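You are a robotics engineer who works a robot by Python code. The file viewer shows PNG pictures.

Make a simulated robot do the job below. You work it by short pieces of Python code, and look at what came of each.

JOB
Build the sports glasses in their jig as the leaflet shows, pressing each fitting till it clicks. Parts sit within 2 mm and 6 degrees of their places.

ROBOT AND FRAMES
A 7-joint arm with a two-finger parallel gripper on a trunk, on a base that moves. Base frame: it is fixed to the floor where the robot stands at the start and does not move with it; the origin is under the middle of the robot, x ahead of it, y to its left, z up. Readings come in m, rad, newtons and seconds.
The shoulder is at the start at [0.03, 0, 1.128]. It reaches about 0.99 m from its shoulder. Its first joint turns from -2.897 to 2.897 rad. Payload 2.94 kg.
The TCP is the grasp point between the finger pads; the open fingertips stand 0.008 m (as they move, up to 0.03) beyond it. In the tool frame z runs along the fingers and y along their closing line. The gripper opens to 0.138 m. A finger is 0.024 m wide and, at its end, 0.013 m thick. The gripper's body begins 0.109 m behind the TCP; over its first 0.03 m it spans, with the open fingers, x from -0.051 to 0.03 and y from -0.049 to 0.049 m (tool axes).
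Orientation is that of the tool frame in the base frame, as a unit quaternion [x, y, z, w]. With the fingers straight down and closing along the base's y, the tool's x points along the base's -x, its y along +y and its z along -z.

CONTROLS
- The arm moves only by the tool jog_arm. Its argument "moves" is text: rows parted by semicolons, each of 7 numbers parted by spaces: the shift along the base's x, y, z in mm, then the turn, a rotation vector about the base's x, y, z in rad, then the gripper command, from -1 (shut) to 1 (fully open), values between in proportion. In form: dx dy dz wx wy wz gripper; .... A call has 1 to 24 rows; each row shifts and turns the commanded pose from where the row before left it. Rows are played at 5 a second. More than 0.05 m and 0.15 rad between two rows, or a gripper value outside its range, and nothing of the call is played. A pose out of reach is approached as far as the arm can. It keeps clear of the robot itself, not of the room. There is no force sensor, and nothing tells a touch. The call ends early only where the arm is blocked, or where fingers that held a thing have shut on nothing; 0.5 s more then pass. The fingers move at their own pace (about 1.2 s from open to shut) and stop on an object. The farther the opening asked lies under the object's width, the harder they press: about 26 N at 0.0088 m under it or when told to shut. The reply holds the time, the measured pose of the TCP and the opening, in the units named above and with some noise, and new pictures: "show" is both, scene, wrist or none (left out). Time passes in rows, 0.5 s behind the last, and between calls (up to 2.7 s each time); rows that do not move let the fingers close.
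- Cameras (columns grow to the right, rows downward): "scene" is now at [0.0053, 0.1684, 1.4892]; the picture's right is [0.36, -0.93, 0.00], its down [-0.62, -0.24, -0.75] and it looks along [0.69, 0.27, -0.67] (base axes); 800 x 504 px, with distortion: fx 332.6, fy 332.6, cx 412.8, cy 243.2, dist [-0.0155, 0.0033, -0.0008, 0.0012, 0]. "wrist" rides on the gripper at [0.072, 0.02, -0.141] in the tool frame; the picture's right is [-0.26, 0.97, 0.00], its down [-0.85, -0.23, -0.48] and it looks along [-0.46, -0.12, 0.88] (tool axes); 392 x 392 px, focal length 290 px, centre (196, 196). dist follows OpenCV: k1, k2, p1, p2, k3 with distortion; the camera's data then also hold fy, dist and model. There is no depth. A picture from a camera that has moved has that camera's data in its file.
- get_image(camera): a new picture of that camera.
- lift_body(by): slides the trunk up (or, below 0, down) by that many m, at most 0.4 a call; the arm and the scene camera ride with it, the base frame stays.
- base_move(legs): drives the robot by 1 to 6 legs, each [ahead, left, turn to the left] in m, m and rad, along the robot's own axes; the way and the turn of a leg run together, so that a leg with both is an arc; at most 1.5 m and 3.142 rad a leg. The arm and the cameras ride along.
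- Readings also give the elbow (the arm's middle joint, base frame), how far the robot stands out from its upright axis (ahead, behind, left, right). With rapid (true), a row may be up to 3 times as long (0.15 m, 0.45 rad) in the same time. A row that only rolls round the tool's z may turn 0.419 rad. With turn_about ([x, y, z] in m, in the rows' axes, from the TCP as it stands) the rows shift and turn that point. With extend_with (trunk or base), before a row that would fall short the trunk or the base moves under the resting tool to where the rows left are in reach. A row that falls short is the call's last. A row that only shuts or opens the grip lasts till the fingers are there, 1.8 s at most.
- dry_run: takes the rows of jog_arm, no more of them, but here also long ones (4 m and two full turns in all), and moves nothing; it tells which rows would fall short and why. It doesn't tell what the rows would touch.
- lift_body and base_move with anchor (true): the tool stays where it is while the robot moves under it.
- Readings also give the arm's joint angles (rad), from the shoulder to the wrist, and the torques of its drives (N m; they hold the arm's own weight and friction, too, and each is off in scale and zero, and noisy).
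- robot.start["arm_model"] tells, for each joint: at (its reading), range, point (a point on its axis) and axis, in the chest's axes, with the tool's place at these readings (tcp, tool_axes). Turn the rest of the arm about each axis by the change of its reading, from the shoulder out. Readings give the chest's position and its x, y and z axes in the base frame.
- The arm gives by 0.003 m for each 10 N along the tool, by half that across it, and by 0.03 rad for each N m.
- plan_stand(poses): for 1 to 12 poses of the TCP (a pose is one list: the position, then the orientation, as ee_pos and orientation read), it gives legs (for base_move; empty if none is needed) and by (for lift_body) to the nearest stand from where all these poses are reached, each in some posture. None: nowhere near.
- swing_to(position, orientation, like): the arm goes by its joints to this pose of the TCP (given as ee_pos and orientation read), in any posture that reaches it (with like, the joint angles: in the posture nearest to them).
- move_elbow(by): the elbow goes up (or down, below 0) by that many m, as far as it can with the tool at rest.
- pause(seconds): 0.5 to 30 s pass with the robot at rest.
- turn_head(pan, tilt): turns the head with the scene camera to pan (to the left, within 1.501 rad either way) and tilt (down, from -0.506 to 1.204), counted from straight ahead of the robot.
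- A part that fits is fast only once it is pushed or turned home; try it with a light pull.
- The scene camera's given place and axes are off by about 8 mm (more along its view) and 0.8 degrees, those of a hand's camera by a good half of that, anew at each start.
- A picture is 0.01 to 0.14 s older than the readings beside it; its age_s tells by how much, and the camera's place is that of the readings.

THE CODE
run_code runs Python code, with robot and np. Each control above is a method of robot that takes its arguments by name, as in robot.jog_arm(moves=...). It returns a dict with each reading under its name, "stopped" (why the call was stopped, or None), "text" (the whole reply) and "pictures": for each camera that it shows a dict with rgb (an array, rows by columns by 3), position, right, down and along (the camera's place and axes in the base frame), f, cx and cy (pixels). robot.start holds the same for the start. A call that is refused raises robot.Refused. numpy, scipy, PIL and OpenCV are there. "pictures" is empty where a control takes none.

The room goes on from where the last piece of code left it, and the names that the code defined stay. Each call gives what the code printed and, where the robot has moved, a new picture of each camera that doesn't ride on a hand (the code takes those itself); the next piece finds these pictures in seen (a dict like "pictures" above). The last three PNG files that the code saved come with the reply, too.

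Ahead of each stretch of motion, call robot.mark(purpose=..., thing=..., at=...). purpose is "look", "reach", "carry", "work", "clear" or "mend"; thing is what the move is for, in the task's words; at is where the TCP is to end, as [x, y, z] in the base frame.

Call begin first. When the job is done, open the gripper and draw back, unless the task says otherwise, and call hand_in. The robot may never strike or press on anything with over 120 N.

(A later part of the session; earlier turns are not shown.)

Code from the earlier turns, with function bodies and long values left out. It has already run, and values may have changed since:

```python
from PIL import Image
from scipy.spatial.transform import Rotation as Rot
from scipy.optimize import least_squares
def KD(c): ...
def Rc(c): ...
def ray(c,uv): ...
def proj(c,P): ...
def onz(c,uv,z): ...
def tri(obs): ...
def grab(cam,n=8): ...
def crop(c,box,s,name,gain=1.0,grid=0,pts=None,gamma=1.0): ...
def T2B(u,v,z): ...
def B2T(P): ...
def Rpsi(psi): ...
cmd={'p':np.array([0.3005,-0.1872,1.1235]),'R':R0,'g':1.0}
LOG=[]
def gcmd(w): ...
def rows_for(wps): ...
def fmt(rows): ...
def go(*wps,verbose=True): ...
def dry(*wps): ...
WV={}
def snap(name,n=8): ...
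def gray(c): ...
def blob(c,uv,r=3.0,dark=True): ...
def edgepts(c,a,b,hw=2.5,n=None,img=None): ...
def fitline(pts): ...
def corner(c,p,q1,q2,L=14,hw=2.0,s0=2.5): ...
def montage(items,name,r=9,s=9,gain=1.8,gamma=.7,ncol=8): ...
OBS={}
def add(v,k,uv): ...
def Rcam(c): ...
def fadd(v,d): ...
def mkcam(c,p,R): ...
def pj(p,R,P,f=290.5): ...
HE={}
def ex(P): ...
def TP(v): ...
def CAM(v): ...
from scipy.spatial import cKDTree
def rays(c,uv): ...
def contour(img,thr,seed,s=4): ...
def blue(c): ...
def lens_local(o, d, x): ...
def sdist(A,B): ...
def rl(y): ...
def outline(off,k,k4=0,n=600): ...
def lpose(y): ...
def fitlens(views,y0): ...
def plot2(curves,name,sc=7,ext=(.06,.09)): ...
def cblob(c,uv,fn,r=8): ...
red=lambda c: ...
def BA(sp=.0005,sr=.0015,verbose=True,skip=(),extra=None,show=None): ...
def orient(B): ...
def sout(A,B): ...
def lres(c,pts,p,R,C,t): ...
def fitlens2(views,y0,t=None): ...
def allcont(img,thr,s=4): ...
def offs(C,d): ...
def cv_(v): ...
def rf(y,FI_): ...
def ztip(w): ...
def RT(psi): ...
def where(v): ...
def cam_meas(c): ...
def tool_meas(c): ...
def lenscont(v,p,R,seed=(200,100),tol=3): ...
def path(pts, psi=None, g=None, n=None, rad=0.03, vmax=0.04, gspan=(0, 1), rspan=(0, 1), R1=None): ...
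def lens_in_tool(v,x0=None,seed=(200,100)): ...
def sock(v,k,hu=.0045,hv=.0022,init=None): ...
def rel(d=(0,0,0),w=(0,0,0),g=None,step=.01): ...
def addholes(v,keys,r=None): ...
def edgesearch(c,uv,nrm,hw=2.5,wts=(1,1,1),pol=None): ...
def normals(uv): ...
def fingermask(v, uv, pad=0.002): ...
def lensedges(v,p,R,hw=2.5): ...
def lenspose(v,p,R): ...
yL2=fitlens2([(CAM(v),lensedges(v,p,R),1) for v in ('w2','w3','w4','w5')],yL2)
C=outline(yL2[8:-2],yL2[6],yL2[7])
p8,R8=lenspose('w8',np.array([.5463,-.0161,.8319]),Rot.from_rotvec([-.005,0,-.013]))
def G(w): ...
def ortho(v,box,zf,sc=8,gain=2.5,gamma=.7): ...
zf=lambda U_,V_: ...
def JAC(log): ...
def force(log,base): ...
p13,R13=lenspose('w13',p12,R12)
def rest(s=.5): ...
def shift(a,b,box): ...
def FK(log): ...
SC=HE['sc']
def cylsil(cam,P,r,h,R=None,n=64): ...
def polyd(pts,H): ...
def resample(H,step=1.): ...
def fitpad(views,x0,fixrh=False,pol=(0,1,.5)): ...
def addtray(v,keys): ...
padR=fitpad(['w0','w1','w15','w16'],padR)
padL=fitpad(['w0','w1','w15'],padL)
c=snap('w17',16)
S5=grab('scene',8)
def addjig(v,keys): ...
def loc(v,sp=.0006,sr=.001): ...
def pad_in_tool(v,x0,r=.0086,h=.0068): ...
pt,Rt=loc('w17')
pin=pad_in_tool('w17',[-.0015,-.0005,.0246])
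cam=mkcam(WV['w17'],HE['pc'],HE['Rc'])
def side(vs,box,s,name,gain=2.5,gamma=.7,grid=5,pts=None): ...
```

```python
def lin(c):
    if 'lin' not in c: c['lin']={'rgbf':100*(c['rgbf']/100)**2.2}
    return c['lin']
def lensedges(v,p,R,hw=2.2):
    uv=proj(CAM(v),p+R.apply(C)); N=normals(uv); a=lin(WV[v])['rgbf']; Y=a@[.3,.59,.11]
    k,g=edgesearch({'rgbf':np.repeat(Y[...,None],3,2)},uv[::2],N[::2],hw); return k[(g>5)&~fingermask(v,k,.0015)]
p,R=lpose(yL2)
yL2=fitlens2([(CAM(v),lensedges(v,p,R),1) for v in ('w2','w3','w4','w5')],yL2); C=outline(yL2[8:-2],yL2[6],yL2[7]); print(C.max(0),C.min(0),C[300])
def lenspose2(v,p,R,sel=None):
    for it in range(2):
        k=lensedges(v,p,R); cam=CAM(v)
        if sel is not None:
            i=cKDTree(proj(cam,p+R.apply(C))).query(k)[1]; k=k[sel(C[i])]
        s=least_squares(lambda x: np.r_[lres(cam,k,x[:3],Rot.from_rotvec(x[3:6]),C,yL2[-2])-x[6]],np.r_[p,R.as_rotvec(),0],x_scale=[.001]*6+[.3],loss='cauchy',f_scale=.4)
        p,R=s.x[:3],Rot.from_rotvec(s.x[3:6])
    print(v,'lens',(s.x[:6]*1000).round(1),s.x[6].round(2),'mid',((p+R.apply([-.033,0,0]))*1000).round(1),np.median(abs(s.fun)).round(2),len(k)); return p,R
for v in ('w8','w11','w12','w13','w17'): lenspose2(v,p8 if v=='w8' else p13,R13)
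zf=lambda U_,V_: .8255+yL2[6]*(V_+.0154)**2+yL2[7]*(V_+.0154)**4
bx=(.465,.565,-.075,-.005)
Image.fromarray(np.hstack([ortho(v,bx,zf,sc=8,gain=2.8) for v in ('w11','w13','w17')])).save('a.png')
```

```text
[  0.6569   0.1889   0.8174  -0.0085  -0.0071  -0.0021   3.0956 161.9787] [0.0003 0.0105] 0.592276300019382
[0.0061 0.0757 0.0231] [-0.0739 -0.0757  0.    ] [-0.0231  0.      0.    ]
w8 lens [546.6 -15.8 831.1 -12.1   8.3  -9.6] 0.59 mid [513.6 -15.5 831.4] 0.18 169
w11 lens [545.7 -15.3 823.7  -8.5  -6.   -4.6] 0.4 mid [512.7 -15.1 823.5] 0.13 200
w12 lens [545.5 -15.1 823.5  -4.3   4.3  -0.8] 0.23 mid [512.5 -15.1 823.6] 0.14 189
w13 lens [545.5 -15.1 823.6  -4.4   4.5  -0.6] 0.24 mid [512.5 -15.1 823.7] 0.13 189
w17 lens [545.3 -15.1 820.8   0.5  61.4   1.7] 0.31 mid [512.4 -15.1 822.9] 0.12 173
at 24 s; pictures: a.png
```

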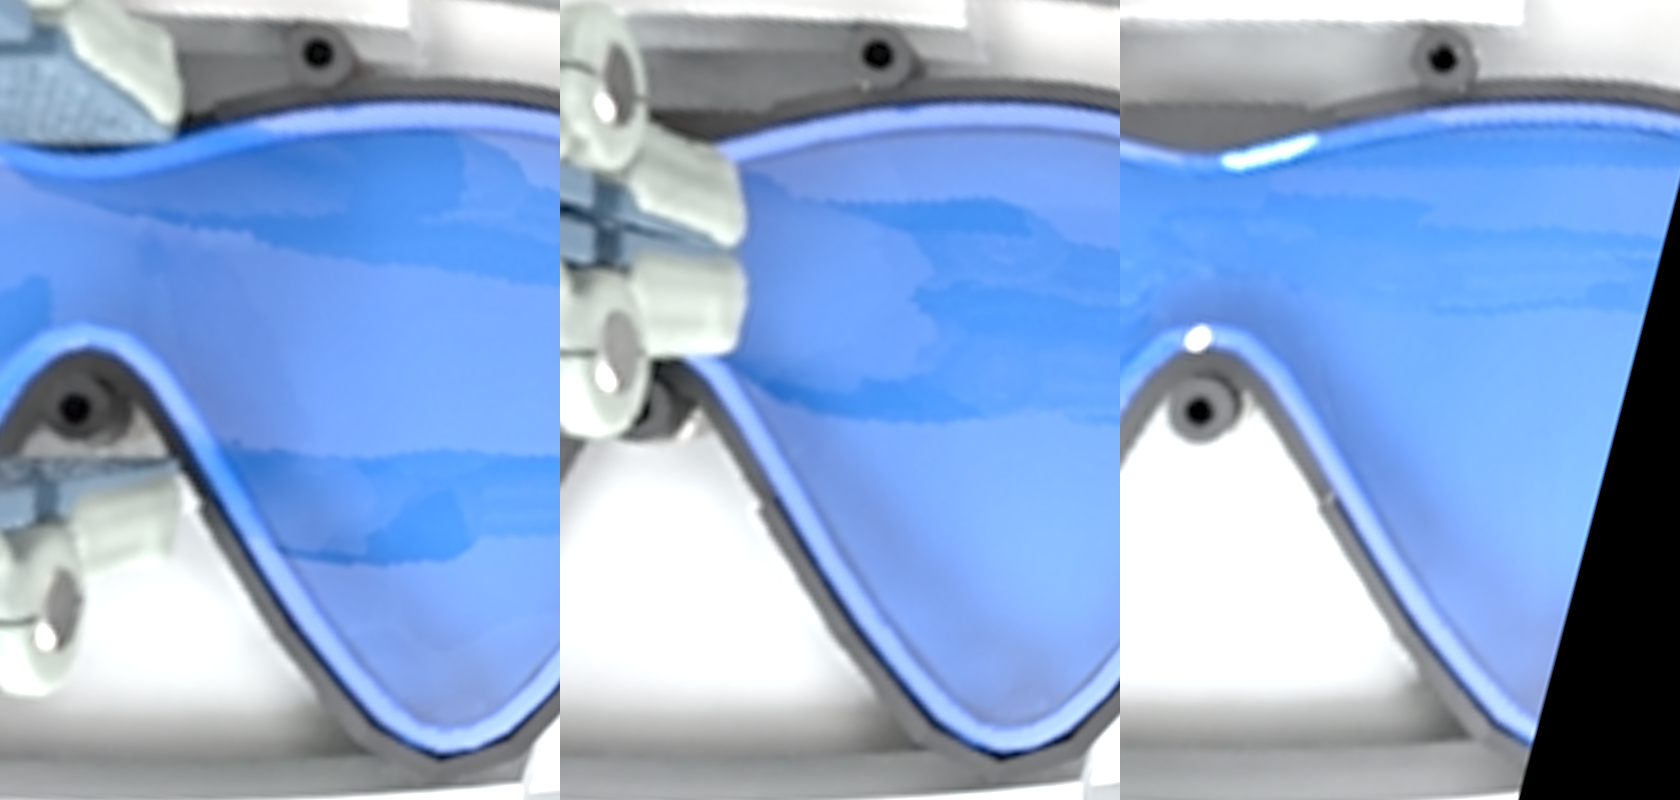

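```python
pin=np.array([-.0013,-.0001,.0246])
r=go(rel((.7,.6,-13),step=.007))
c=snap('w18',16); addjig('w18',['hR','hN','l6R','l6L']); pt,Rt=loc('w18')
print('peg - hole',(pt+Rt.apply(pin+[0,0,.012])-HE['P']['hL'])*1000)
crop(WV['w18'],(140,40,300,200),6,'a.png',2.2,20,gamma=.7)
crop(S5,(550,320,610,365),18,'b.png',1.6,5)
```

```text
t 25.2 stopped None ee(T) [0.5584 0.0147 0.8733] err mm [-0.09  0.83  0.3 ] rot err [0.0061 0.0017 0.0025] open 0.0176
  q [-0.239, 0.74, 0.239, 1.653, -0.223, 0.778, -1.36] tau [0.41, -19.42, 1.72, -5.68, 0.03, -0.06, -0.04] chest [0.0012, 0.0008, 1.1271]
hR [ 0.33 -0.25]
hN [ 0.16 -0.57]
l6R [0.23 0.2 ]
l6L [0.16 0.16]
loc [ 0.22  0.15  0.02 -0.19  0.36 -0.43] res {'hR': [-0.1, -0.1], 'hN': [0.1, 0.2], 'l6R': [-0.0, -0.3], 'l6L': [0.0, -0.2]}
w18 tool [558.16  12.97 872.95] tool-cmd [-0.34 -0.93 -0.05] rot-cmd mrad [5.  2.3 1.9]
peg - hole [ 0.402  -0.109   4.9174]
at 25 s; pictures: scene, a.png, b.png
```

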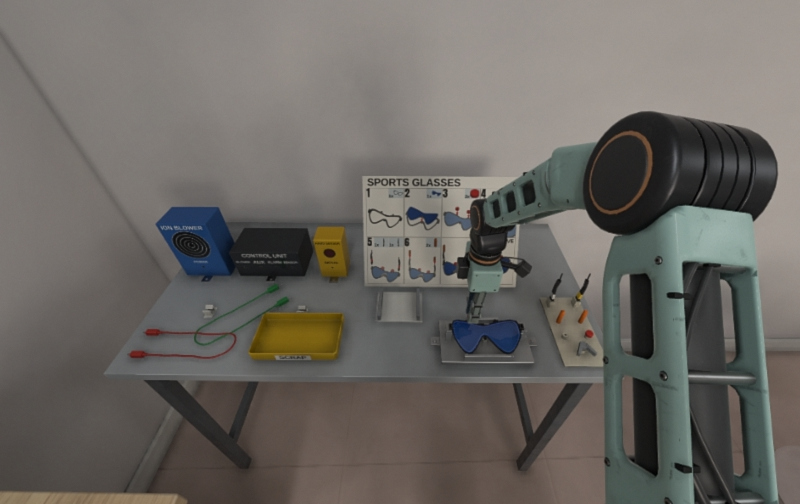

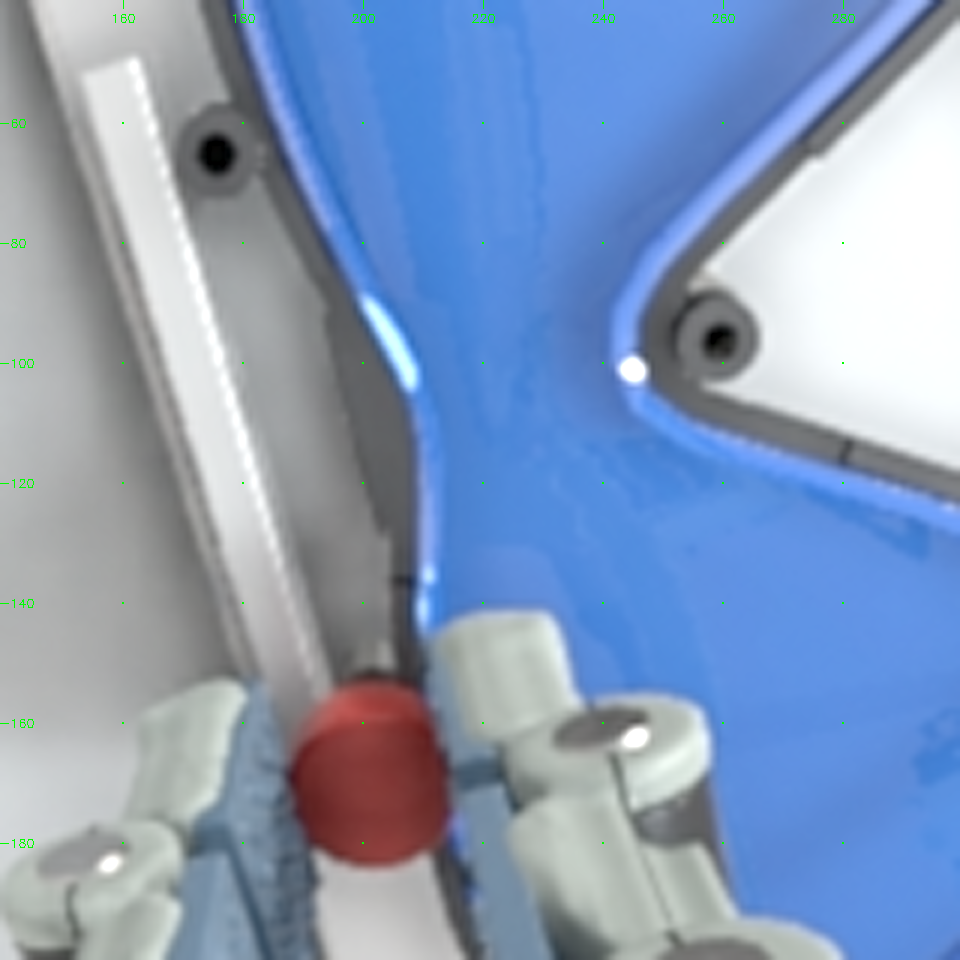

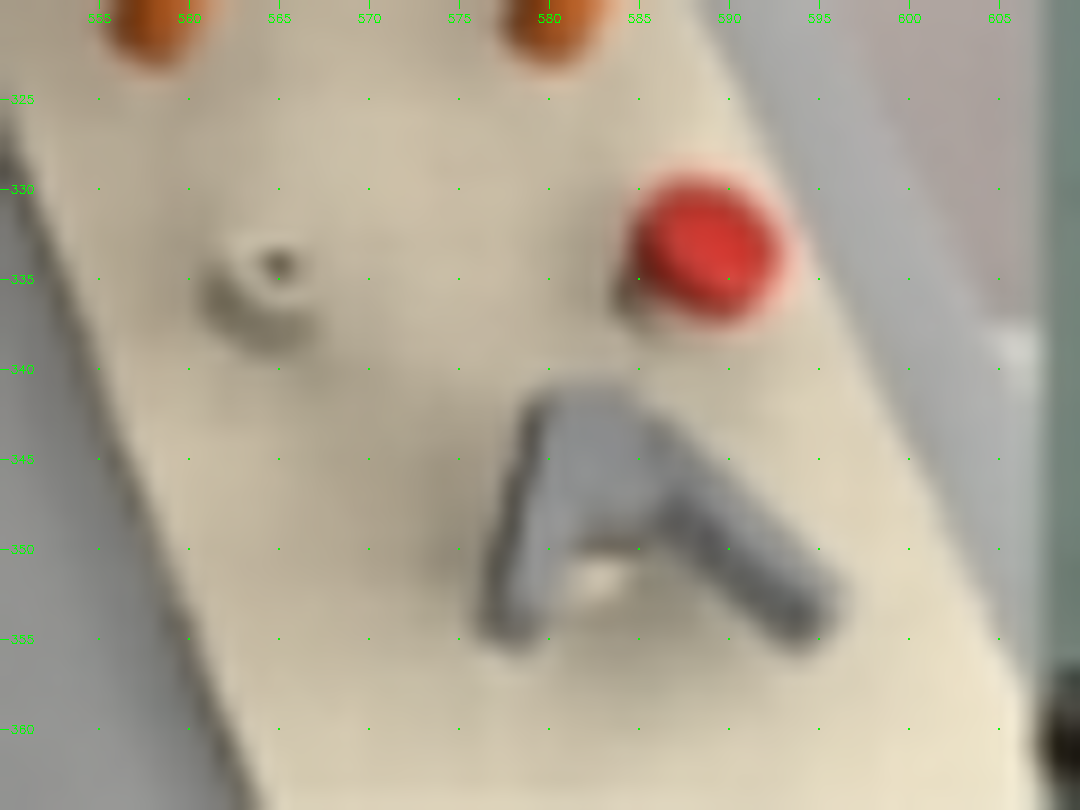

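```python
for z in (.814,.816,.818): print(onz(SC,(565,334.3),z))
base=LOG[-1]
r=go(rel((-.3,.1,-3)),rel((-.3,.1,-11.5),step=.003))
force(LOG[-1],base)
c=snap('w19',16); addjig('w19',['hR','hN','l6R','l6L']); pt,Rt=loc('w19')
print('pad bottom - hole',(pt+Rt.apply(pin+[0,0,.0068])-HE['P']['hL'])*1000)
side(['w18','w19'],(178,143,225,192),14,'a.png',gain=[2.5,2.5])
```

```text
[ 0.528  -0.2134  0.814 ]
[ 0.5266 -0.2123  0.816 ]
[ 0.5253 -0.2113  0.818 ]
t 26.4 stopped None ee(T) [0.5576 0.0133 0.8641] err mm [-0.56 -0.69  2.6 ] rot err [0.0044 0.0006 0.0009] open 0.0176
  q [-0.243, 0.757, 0.236, 1.653, -0.229, 0.761, -1.353] tau [-0.44, -16.48, 0.96, -5.24, -0.08, -0.26, 0.08] chest [0.0009, 0.0007, 1.1271]
force on tool ~ [-1.8 -0.3  6.5]
hR [-0.09  1.07]
hN [-0.18  0.85]
l6R [-0.5  0.3]
l6L [-0.52  0.36]
loc [-0.23 -0.42 -0.12 -0.07  0.03  0.57] res {'hR': [-0.0, -0.1], 'hN': [-0.0, 0.1], 'l6R': [0.3, 0.2], 'l6L': [0.3, 0.1]}
w19 tool [557.53  12.8  863.66] tool-cmd [-0.67 -1.2   2.16] rot-cmd mrad [4.2 1.5 1.6]
pad bottom - hole [-0.1914 -0.3276  0.827 ]
at 26 s; pictures: scene, a.png
```

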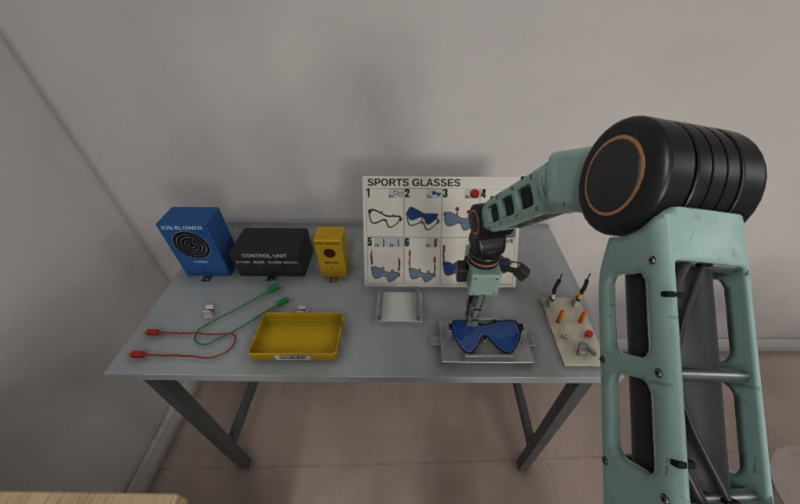

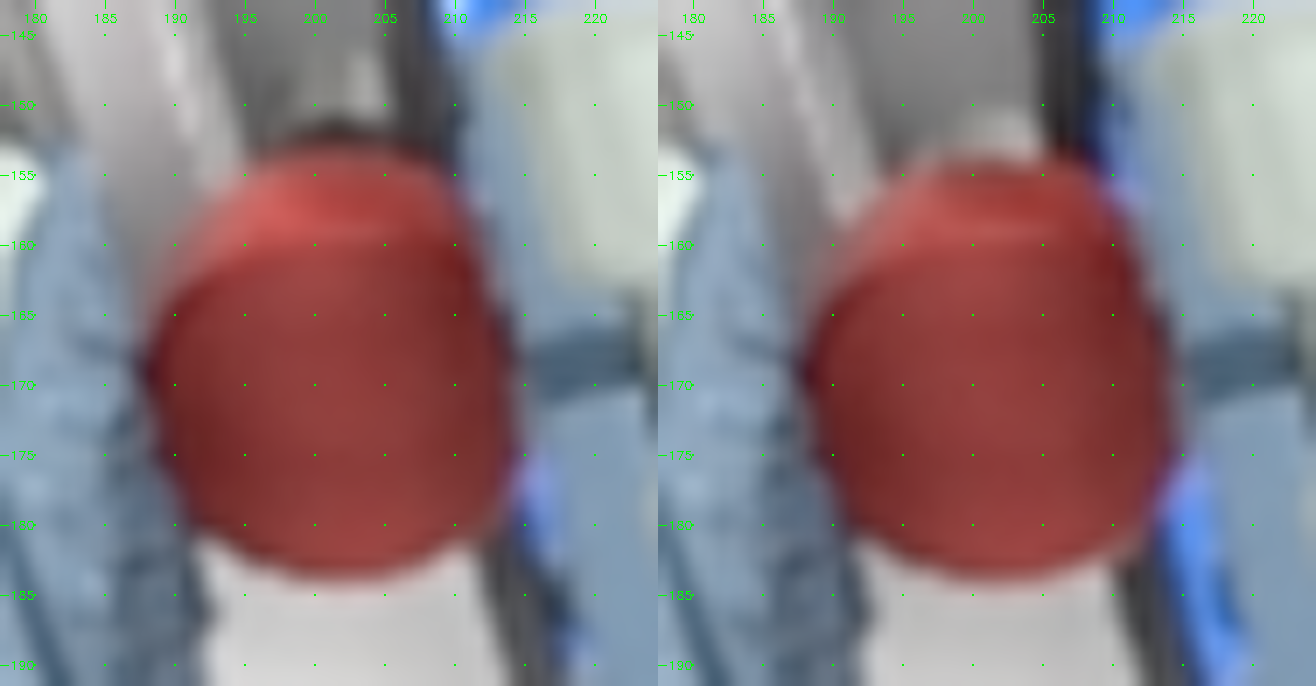

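```python
robot.mark(purpose='work',thing='first red pad',at=list(T2B(.5578,.0133,.862)))
r=go(rel((0,0,-7),step=.0035))
force(LOG[-1],base)
c=snap('w20',16); addjig('w20',['hR','hN','l6R','l6L']); pt,Rt=loc('w20')
print('pad bottom - hole',(pt+Rt.apply(pin+[0,0,.0068])-HE['P']['hL'])*1000)
side(['w19','w20'],(168,133,235,200),10,'a.png',gain=[2.5,2.5])
```

```text
t 27.1 stopped None ee(T) [0.5576 0.0133 0.8638] err mm [-0.56 -0.69  9.3 ] rot err [0.0044 0.0006 0.0009] open 0.0176
  q [-0.243, 0.761, 0.236, 1.649, -0.229, 0.759, -1.353] tau [0.14, -9.23, 0.52, -2.74, -0.15, -1.1, 0.0] chest [-0.0004, -0.0008, 1.1276]
force on tool ~ [-4.6 -0.4 21.8]
hR [-1.44  1.43]
hN [-1.49  1.27]
l6R [-1.22  0.28]
l6L [-1.26  0.27]
loc [-0.98 -0.44 -0.02  0.01 -0.05  0.64] res {'hR': [0.0, -0.1], 'hN': [-0.0, -0.0], 'l6R': [0.3, 0.2], 'l6L': [0.3, 0.2]}
w20 tool [557.58  12.82 863.4 ] tool-cmd [-0.62 -1.18  8.9 ] rot-cmd mrad [ 4.5 -0.4  1.6]
pad bottom - hole [-0.0817 -0.2964  0.5688]
at 27 s; pictures: scene, a.png
```

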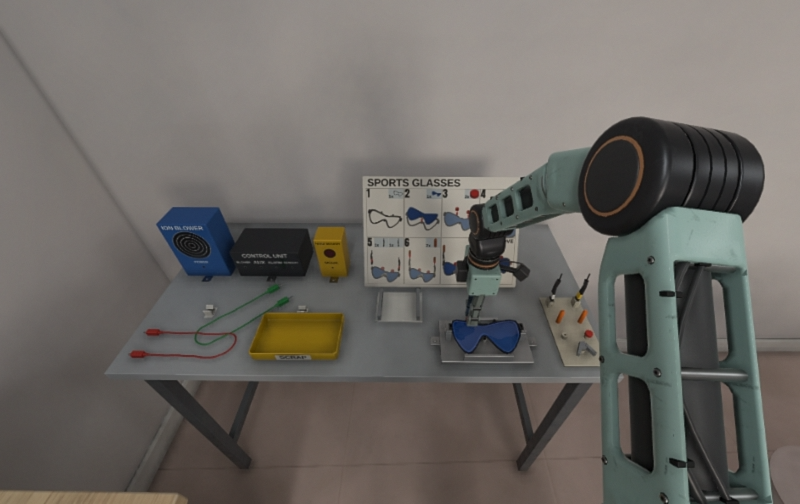

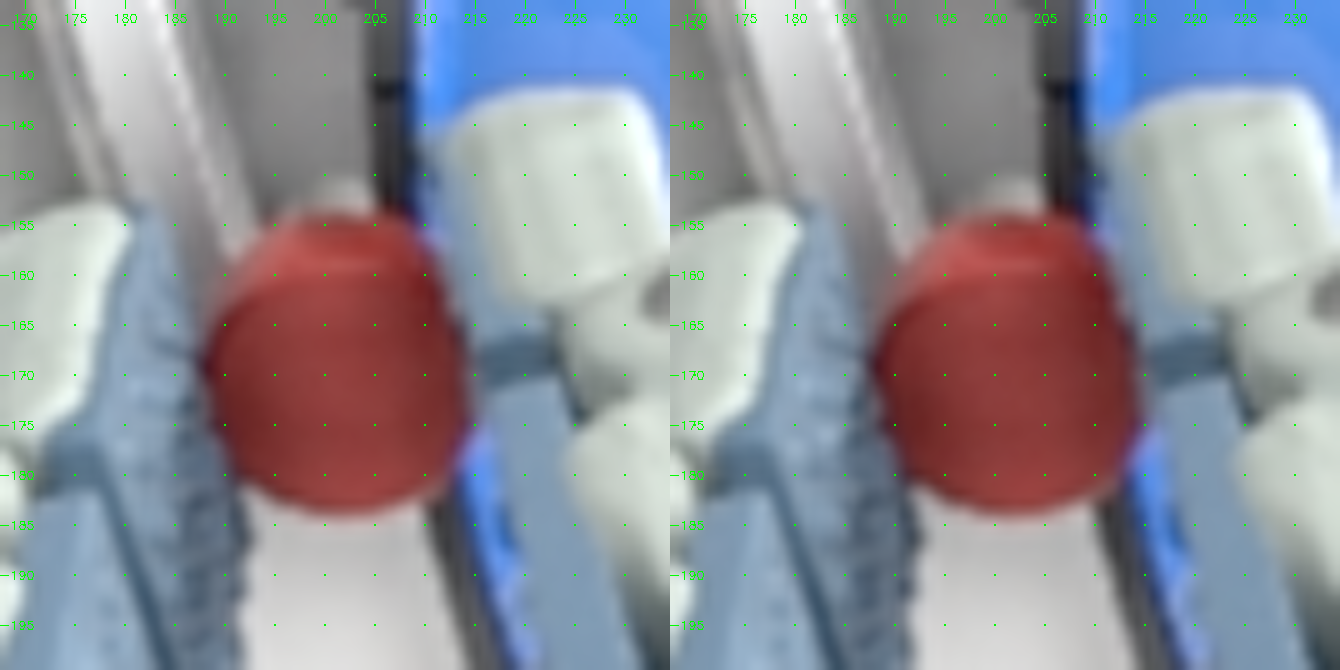

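```python
r=go(rel((0,0,12),step=.005))
force(LOG[-1],base)
c=snap('w21',16); addjig('w21',['hR','hN','l6R','l6L']); pt,Rt=loc('w21')
print('pad bottom - hole',(pt+Rt.apply(pin+[0,0,.0068])-HE['P']['hL'])*1000)
side(['w19','w21'],(140,40,300,240),4,'a.png',gain=[2.2,2.2],grid=20)
for bx in [(168,56,186,76),(250,88,275,112),(140,45,166,62),(335,150,372,215)]: print(bx,shift(WV['w19'],WV['w21'],bx))
```

```text
t 28.1 stopped None ee(T) [0.5575 0.0135 0.8659] err mm [-0.71 -0.53 -0.6 ] rot err [-0.0033 -0.0023 -0.0019] open 0.0176
  q [-0.267, 0.745, 0.209, 1.658, -0.211, 0.759, -1.36] tau [-1.62, -19.23, 2.71, -6.1, 0.42, -0.1, 0.08] chest [-0.0001, -0.0009, 1.1276]
force on tool ~ [-0.6 -2.6  0.5]
hR [0.1  1.55]
hN [1.16 1.76]
l6R [-0.39  0.3 ]
l6L [-0.46  0.33]
loc [-0.04 -0.77 -0.66  0.38 -0.83  1.23] res {'hR': [0.3, -0.0], 'hN': [-0.7, -0.2], 'l6R': [0.3, 0.7], 'l6L': [0.4, 0.6]}
w21 tool [557.39  12.82 865.87] tool-cmd [-0.81 -1.18 -0.63] rot-cmd mrad [-3.  -2.8  1. ]
pad bottom - hole [-0.1929 -0.5342  3.0264]
(168, 56, 186, 76) [-0.0239 -0.07  ]
(250, 88, 275, 112) [-0.0683 -0.1085]
(140, 45, 166, 62) [ 1.2225 -0.0825]
(335, 150, 372, 215) [-0.7264  0.5747]
at 28 s; pictures: scene, a.png
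```

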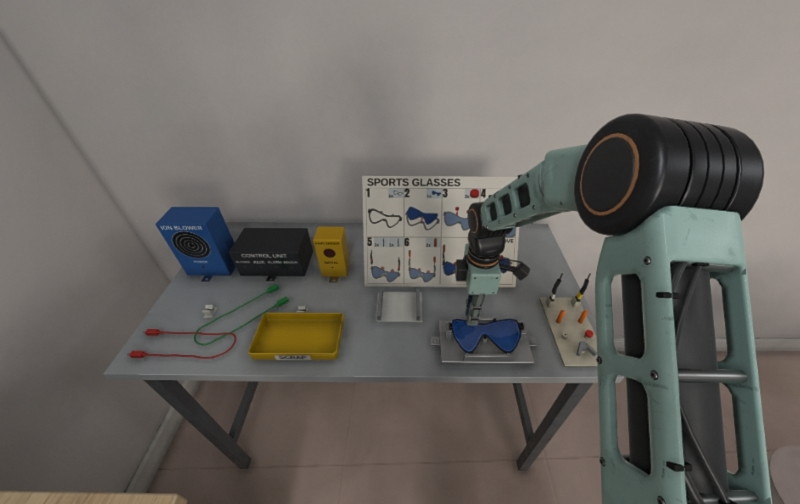

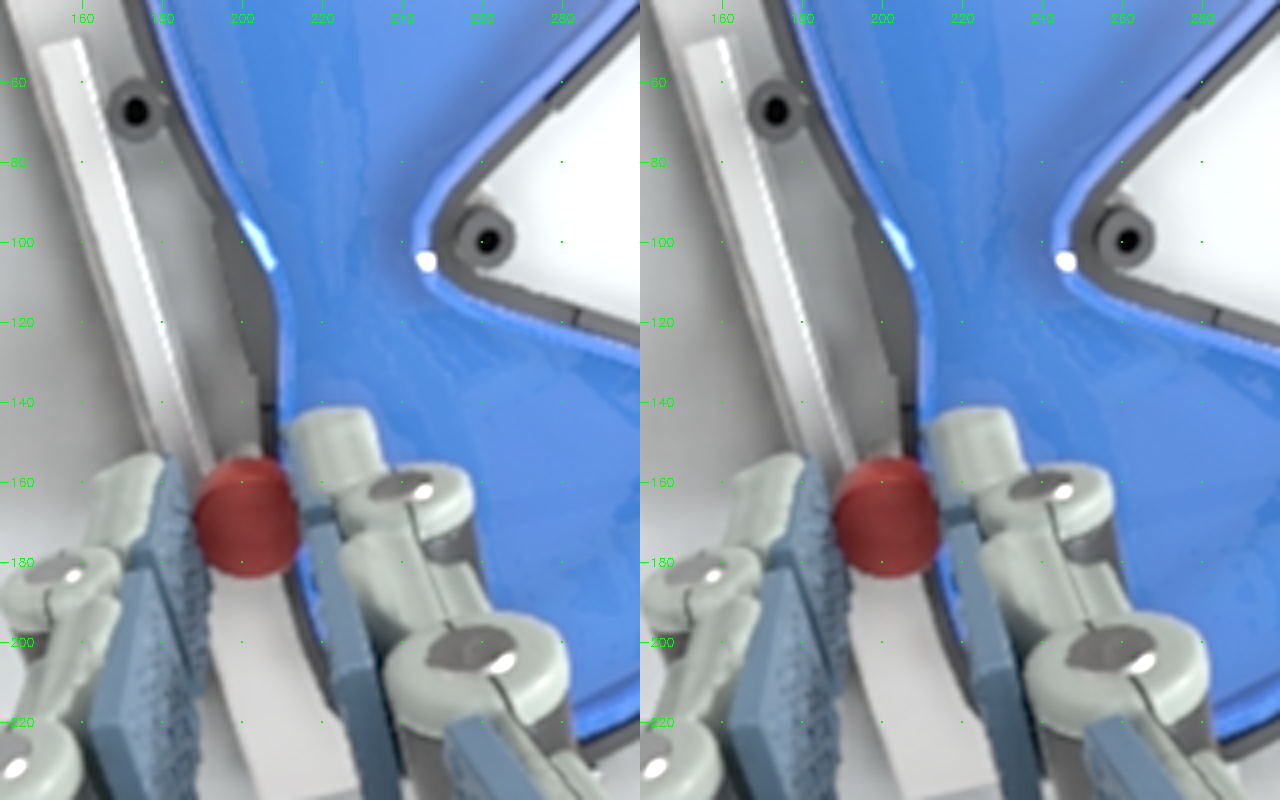

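```python
for k in ('hR','hN'): del OBS[('w21',k)]
robot.mark(purpose='clear',thing='first red pad',at=list(T2B(.558,.014,.8625)))
r=go(rel((0,0,-4),step=.004),G(.026))
c=snap('w22',8)
for bx in [(168,56,186,76),(250,88,275,112),(140,45,166,62),(335,150,372,215)]: print(bx,shift(WV['w19'],WV['w22'],bx))
robot.mark(purpose='reach',thing='second red pad',at=list(T2B(.5268,-.2683,.847)))
r=go(*path([(.558,.014,.905),(.5275,-.2695,.908),(.5275,-.2695,.865)],g=.026,rad=[.025,.03]))
c=snap('w23',16); where('w23')
crop(c,(0,0,392,392),3,'a.png',1.5,20,pts=proj(CAM('w23'),[HE['P'][k] for k in ('rR','tFL','tFR','l8')]))
S6=grab('scene',8); crop(S6,(435,290,545,370),10,'b.png',1.6)
```

```text
t 28.7 stopped None ee(T) [0.5569 0.0145 0.863 ] err mm [-1.26  0.54  0.5 ] rot err [-0.0005 -0.0028  0.0025] open 0.026
  q [-0.265, 0.75, 0.209, 1.663, -0.211, 0.749, -1.361] tau [0.32, -19.31, 1.08, -6.0, 0.06, -0.08, 0.01] chest [-0.0003, -0.0005, 1.1277]
(168, 56, 186, 76) [-1.0887 -2.3622]
(250, 88, 275, 112) [-0.7534 -1.2974]
(140, 45, 166, 62) [-1.8956 -1.8433]
(335, 150, 372, 215) [-0.3516 -0.1547]
t 31.7 stopped None ee(T) [ 0.5252 -0.2697  0.8654] err mm [-2.25 -0.2   0.4 ] rot err [ 0.0028 -0.0005  0.0025] open 0.026
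  q [0.257, 0.815, 0.216, 1.522, -0.213, 0.827, -1.899] tau [-0.17, -20.57, 1.32, -6.36, -0.11, -0.08, 0.09] chest [-0.0002, -0.0006, 1.1277]
w23 tool [ 525.69 -270.1   865.66] tool-cmd [-1.81 -0.6   0.66] rot-cmd mrad [ 1.1 -0.6  1.7]
at 32 s; pictures: scene, a.png, b.png
```

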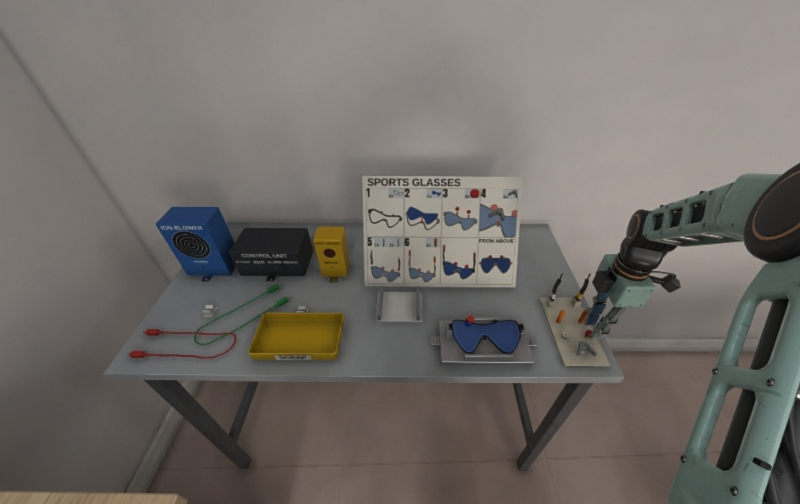

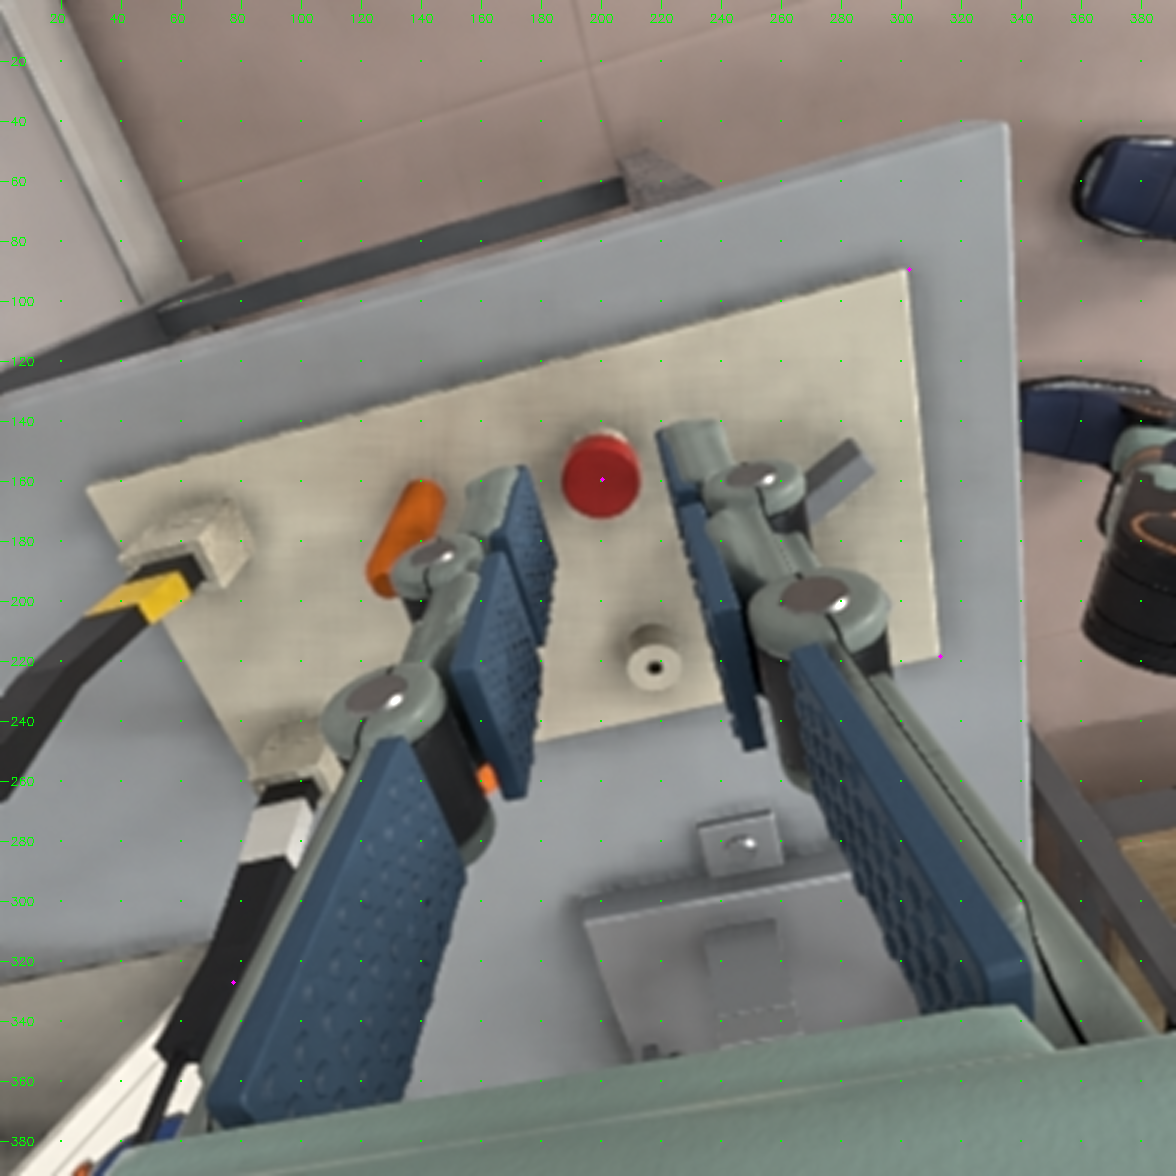

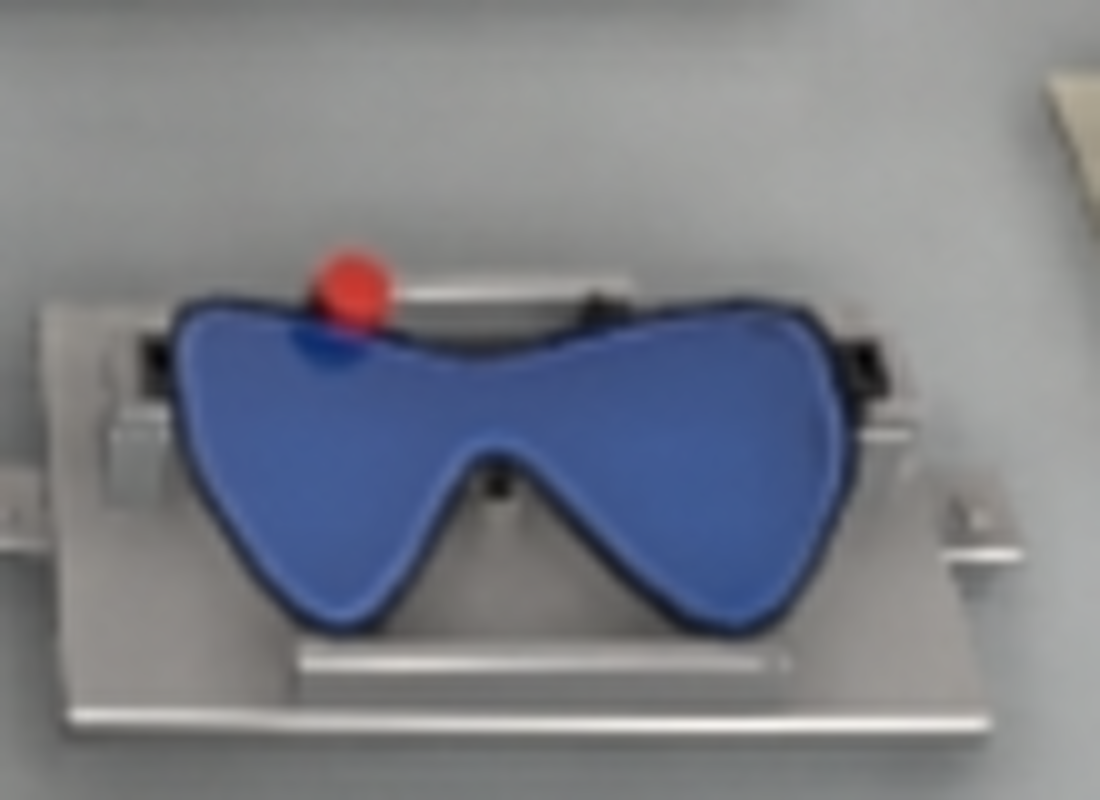

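```python
def tcorner(v,k):
    c=WV[v]; cam=CAM(v); P=HE['P'][k]; uv=proj(cam,P)[0]; su=1 if k[1]=='F' else -1; sv=-1 if k[2]=='L' else 1
    u2=corner(c,uv,proj(cam,P+[.012*su,0,0])[0],proj(cam,P+[0,.02*sv,0])[0],25,hw=2.8); print(k,(u2-uv).round(2)); add(v,k,u2)
addtray('w23',['rR']); tcorner('w23','tFL'); tcorner('w23','tFR')
BA(sp=.0005,sr=.001,extra=ex,show=2); SC=HE['sc']
padR=fitpad(['w0','w1','w15','w16','w23'],padR); padL=fitpad(['w0','w1','w15'],padL)
hb=blob(WV['w23'],(217.6,222),5); print([onz(CAM('w23'),hb,z)*1000 for z in (.815,.816,.817)])
pt,Rt=where('w23')
d=(np.r_[padR[:2],.8469]-pt)*1000; print(d)
assert np.abs(d[:2]).max()<3.5
r=go(rel((d[0]*.8,d[1],d[2]*.5),step=.005,g=.024),rel((d[0]*.8,d[1],d[2]+.3),step=.005),G(.008))
c=snap('w24',16); tcorner('w24','tFL'); tcorner('w24','tFR'); pt,Rt=loc('w24')
print('pad top in tool',Rt.inv().apply(padR[:3]-pt)*1000); pad_in_tool('w24',Rt.inv().apply(padR[:3]-pt))
side(['w16','w24'],(178,143,225,192),14,'a.png',gain=[3,3])
```

```text
rR [-0.19 -0.85]
tFL [0.19 0.04]
tFR [-0.63 -0.1 ]
cost 40.938505238282595 HE [-2.4761 -4.3202  3.1276 -4.115   0.2739 -2.9035] sd [0.3168 0.2237 0.8134 1.4601 1.0457 0.7664] scene [ 2.801   3.1226  9.1902 18.505   9.8216  1.5836]
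w21 [-0.09 -0.05 -0.15 -0.07  0.1   0.01]  ee- [ 0.14 -0.07 -0.48]  cmd- [0.85 0.46 0.12]
w23 [ 0.05  0.13  0.01 -0.06 -0.05  0.02]  ee- [-0.49  0.27 -0.27]  cmd- [ 1.76  0.47 -0.67]
hL [557.83  14.61 831.37] [0.23 0.28 0.91]
hN [513.83 -15.27 827.55] [0.16 0.24 0.89]
hR [557.52 -45.43 831.34] [0.19 0.23 0.9 ]
jBL [573.43  88.85 810.83] [0.43 0.57 1.25]
jFL [459.36  89.73 809.59] [0.28 0.48 1.16]
jFR [ 457.86 -119.6   809.4 ] [0.4  0.51 1.28]
rL [ 526.81 -212.66  819.95] [0.39 0.41 1.15]
rR [ 526.56 -268.72  819.65] [0.31 0.35 1.13]
sL [524.8   66.35 855.39] [0.19 0.32 0.87]
sR [523.86 -96.88 855.34] [0.18 0.23 0.86]
tBL [ 647.74 -188.11  808.01] [2.15 0.76 2.37]
tFL [ 452.1  -188.11  803.48] [0.31 0.38 0.99]
tFR [ 451.27 -291.99  803.2 ] [0.41 0.42 1.07]
tipW [ 626.92 -206.61  922.37] [1.42 0.64 1.38]
tipY [ 626.15 -274.53  922.38] [1.42 0.86 1.38]
finger [11.9381 11.3946  0.4248  1.7801 32.6173] [(0.1379, np.float64(7.92)), (0.0994, np.float64(22.5)), (0.0523, np.float64(29.32))]
big res [(('w3', 'l67'), array([0.2, 0.9])), (('S', 'jBL'), array([0.1, 0.9]))]
pad top [ 526.88 -268.32  821.74    8.73    6.27] 0.13
pad top [ 527.11 -212.37  822.12    8.61    6.8 ] 0.11
[array([ 527.1414, -212.2429,  815.    ]), array([ 527.0509, -212.9142,  816.    ]), array([ 526.9605, -213.5854,  817.    ])]
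w23 tool [ 525.74 -269.97  865.67] tool-cmd [-1.76 -0.47  0.67] rot-cmd mrad [ 1.  -0.6  1.8]
[  1.1406   1.6512 -18.7672]
t 33.5 stopped None ee(T) [ 0.5271 -0.2664  0.8483] err mm [-1.36  1.42  1.77] rot err [ 0.0028 -0.0005  0.0025] open 0.0177
  q [0.248, 0.848, 0.211, 1.52, -0.22, 0.796, -1.89] tau [0.33, -20.45, 1.75, -6.14, 0.01, -0.11, -0.03] chest [-0.0002, -0.0007, 1.1277]
tFL [-0.01  1.48]
tFR [-0.29  1.79]
loc [-0.27 -0.84 -0.32 -0.17 -0.03  0.09] res {'tFL': [-0.1, -0.3], 'tFR': [0.1, -0.1]}
w24 tool [ 527.36 -268.21  847.36] tool-cmd [-1.06 -0.36  0.83] rot-cmd mrad [ 1.  -0.9  2.2]
pad top in tool [ 0.1305  0.4969 25.6236]
pad in tool [ 0.26 -0.12] -0.34 0.15
at 34 s; pictures: scene, a.png
```

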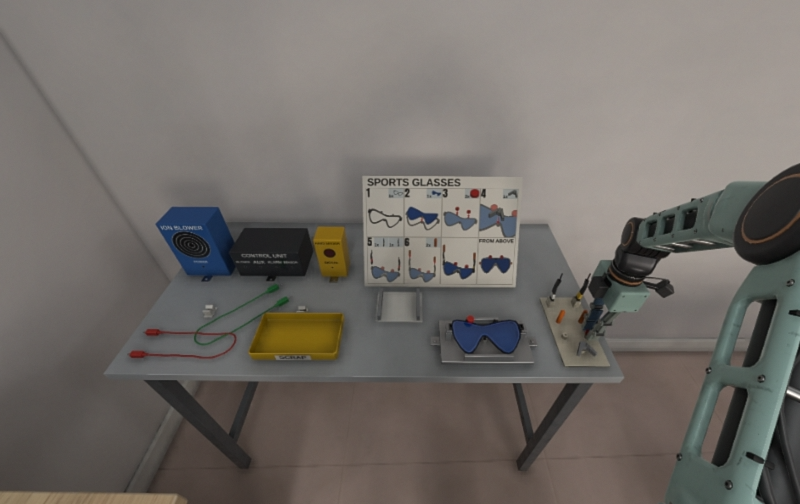

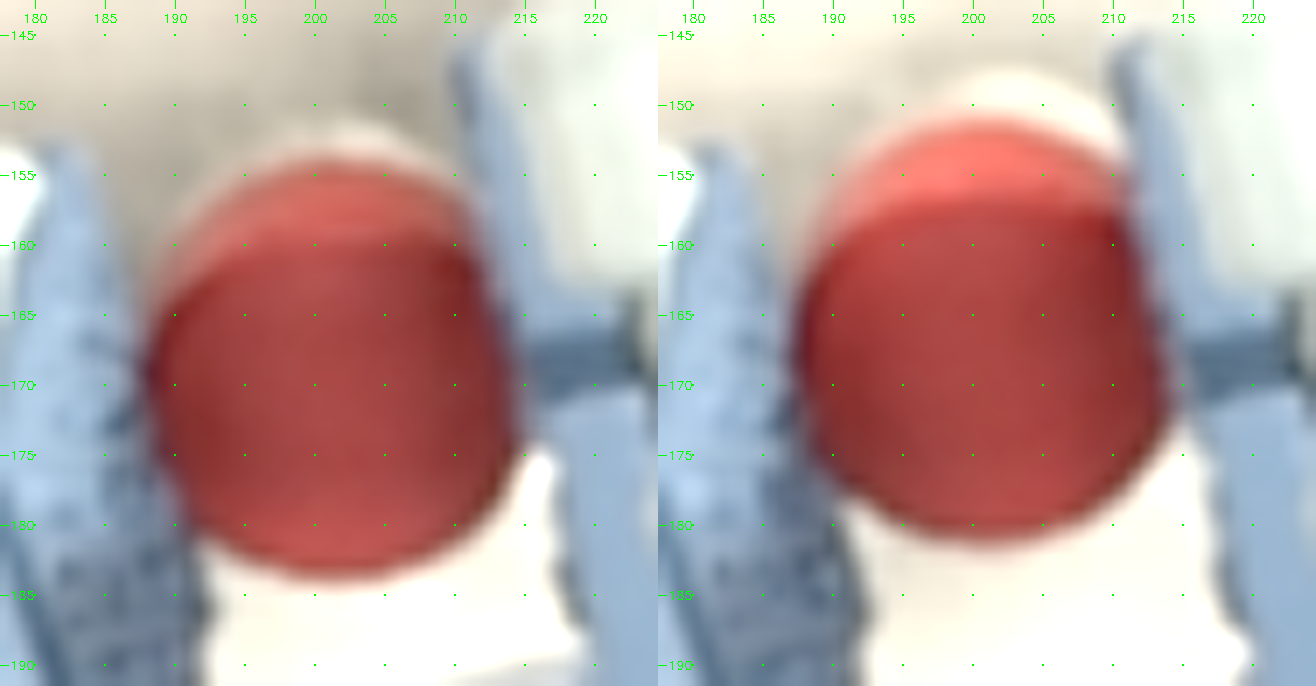

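```python
pin=np.array([.0002,-.0001,.0254])
robot.mark(purpose='carry',thing='second red pad',at=list(T2B(.5575,-.0452,.863)))
p0=B2T(cmd['p'])
r=go(*path([(p0[0],p0[1],.915),(.558,-.0443,.915),(.558,-.0443,.876)],rad=[.04,.022]))
c=snap('w25',16); addjig('w25',['hN','sR','jBL','l6R']); pt,Rt=loc('w25')
print('peg - hole',(pt+Rt.apply(pin+[0,0,.012])-HE['P']['hR'])*1000)
crop(c,(0,0,392,392),3,'a.png',1.8,20,gamma=.8,pts=proj(CAM('w25'),[HE['P'][k] for k in ('hN','hL','hR','sL','sR','jBL','jFL','l6R')]))
side(['w24','w25'],(178,143,225,192),14,'b.png',gain=[3,2.5])
```

```text
t 36.2 stopped None ee(T) [ 0.556  -0.0445  0.8761] err mm [-1.95 -0.22  0.1 ] rot err [ 0.0011 -0.0017  0.0025] open 0.0177
  q [-0.14, 0.728, 0.229, 1.658, -0.215, 0.778, -1.471] tau [-0.13, -19.34, 1.21, -6.13, -0.1, -0.07, 0.04] chest [-0.0003, -0.0007, 1.1278]
hN [0.5  1.11]
w25 sR size [8.9848 4.1413] shift [-0.372   0.7869  0.    ]
jBL [0.72 0.01]
l6R [3.12 1.3 ]
loc [ 0.35 -0.82 -0.12 -0.07  0.17 -0.55] res {'hN': [0.2, -0.2], 'sR': [-0.1, 0.1], 'jBL': [-0.1, 0.6], 'l6R': [-2.4, -0.6]}
w25 tool [557.17 -45.39 876.62] tool-cmd [-0.83 -1.09  0.62] rot-cmd mrad [ 1.1 -1.8  1.5]
peg - hole [-0.1836 -0.1189  7.8798]
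at 36 s; pictures: scene, a.png, b.png
```

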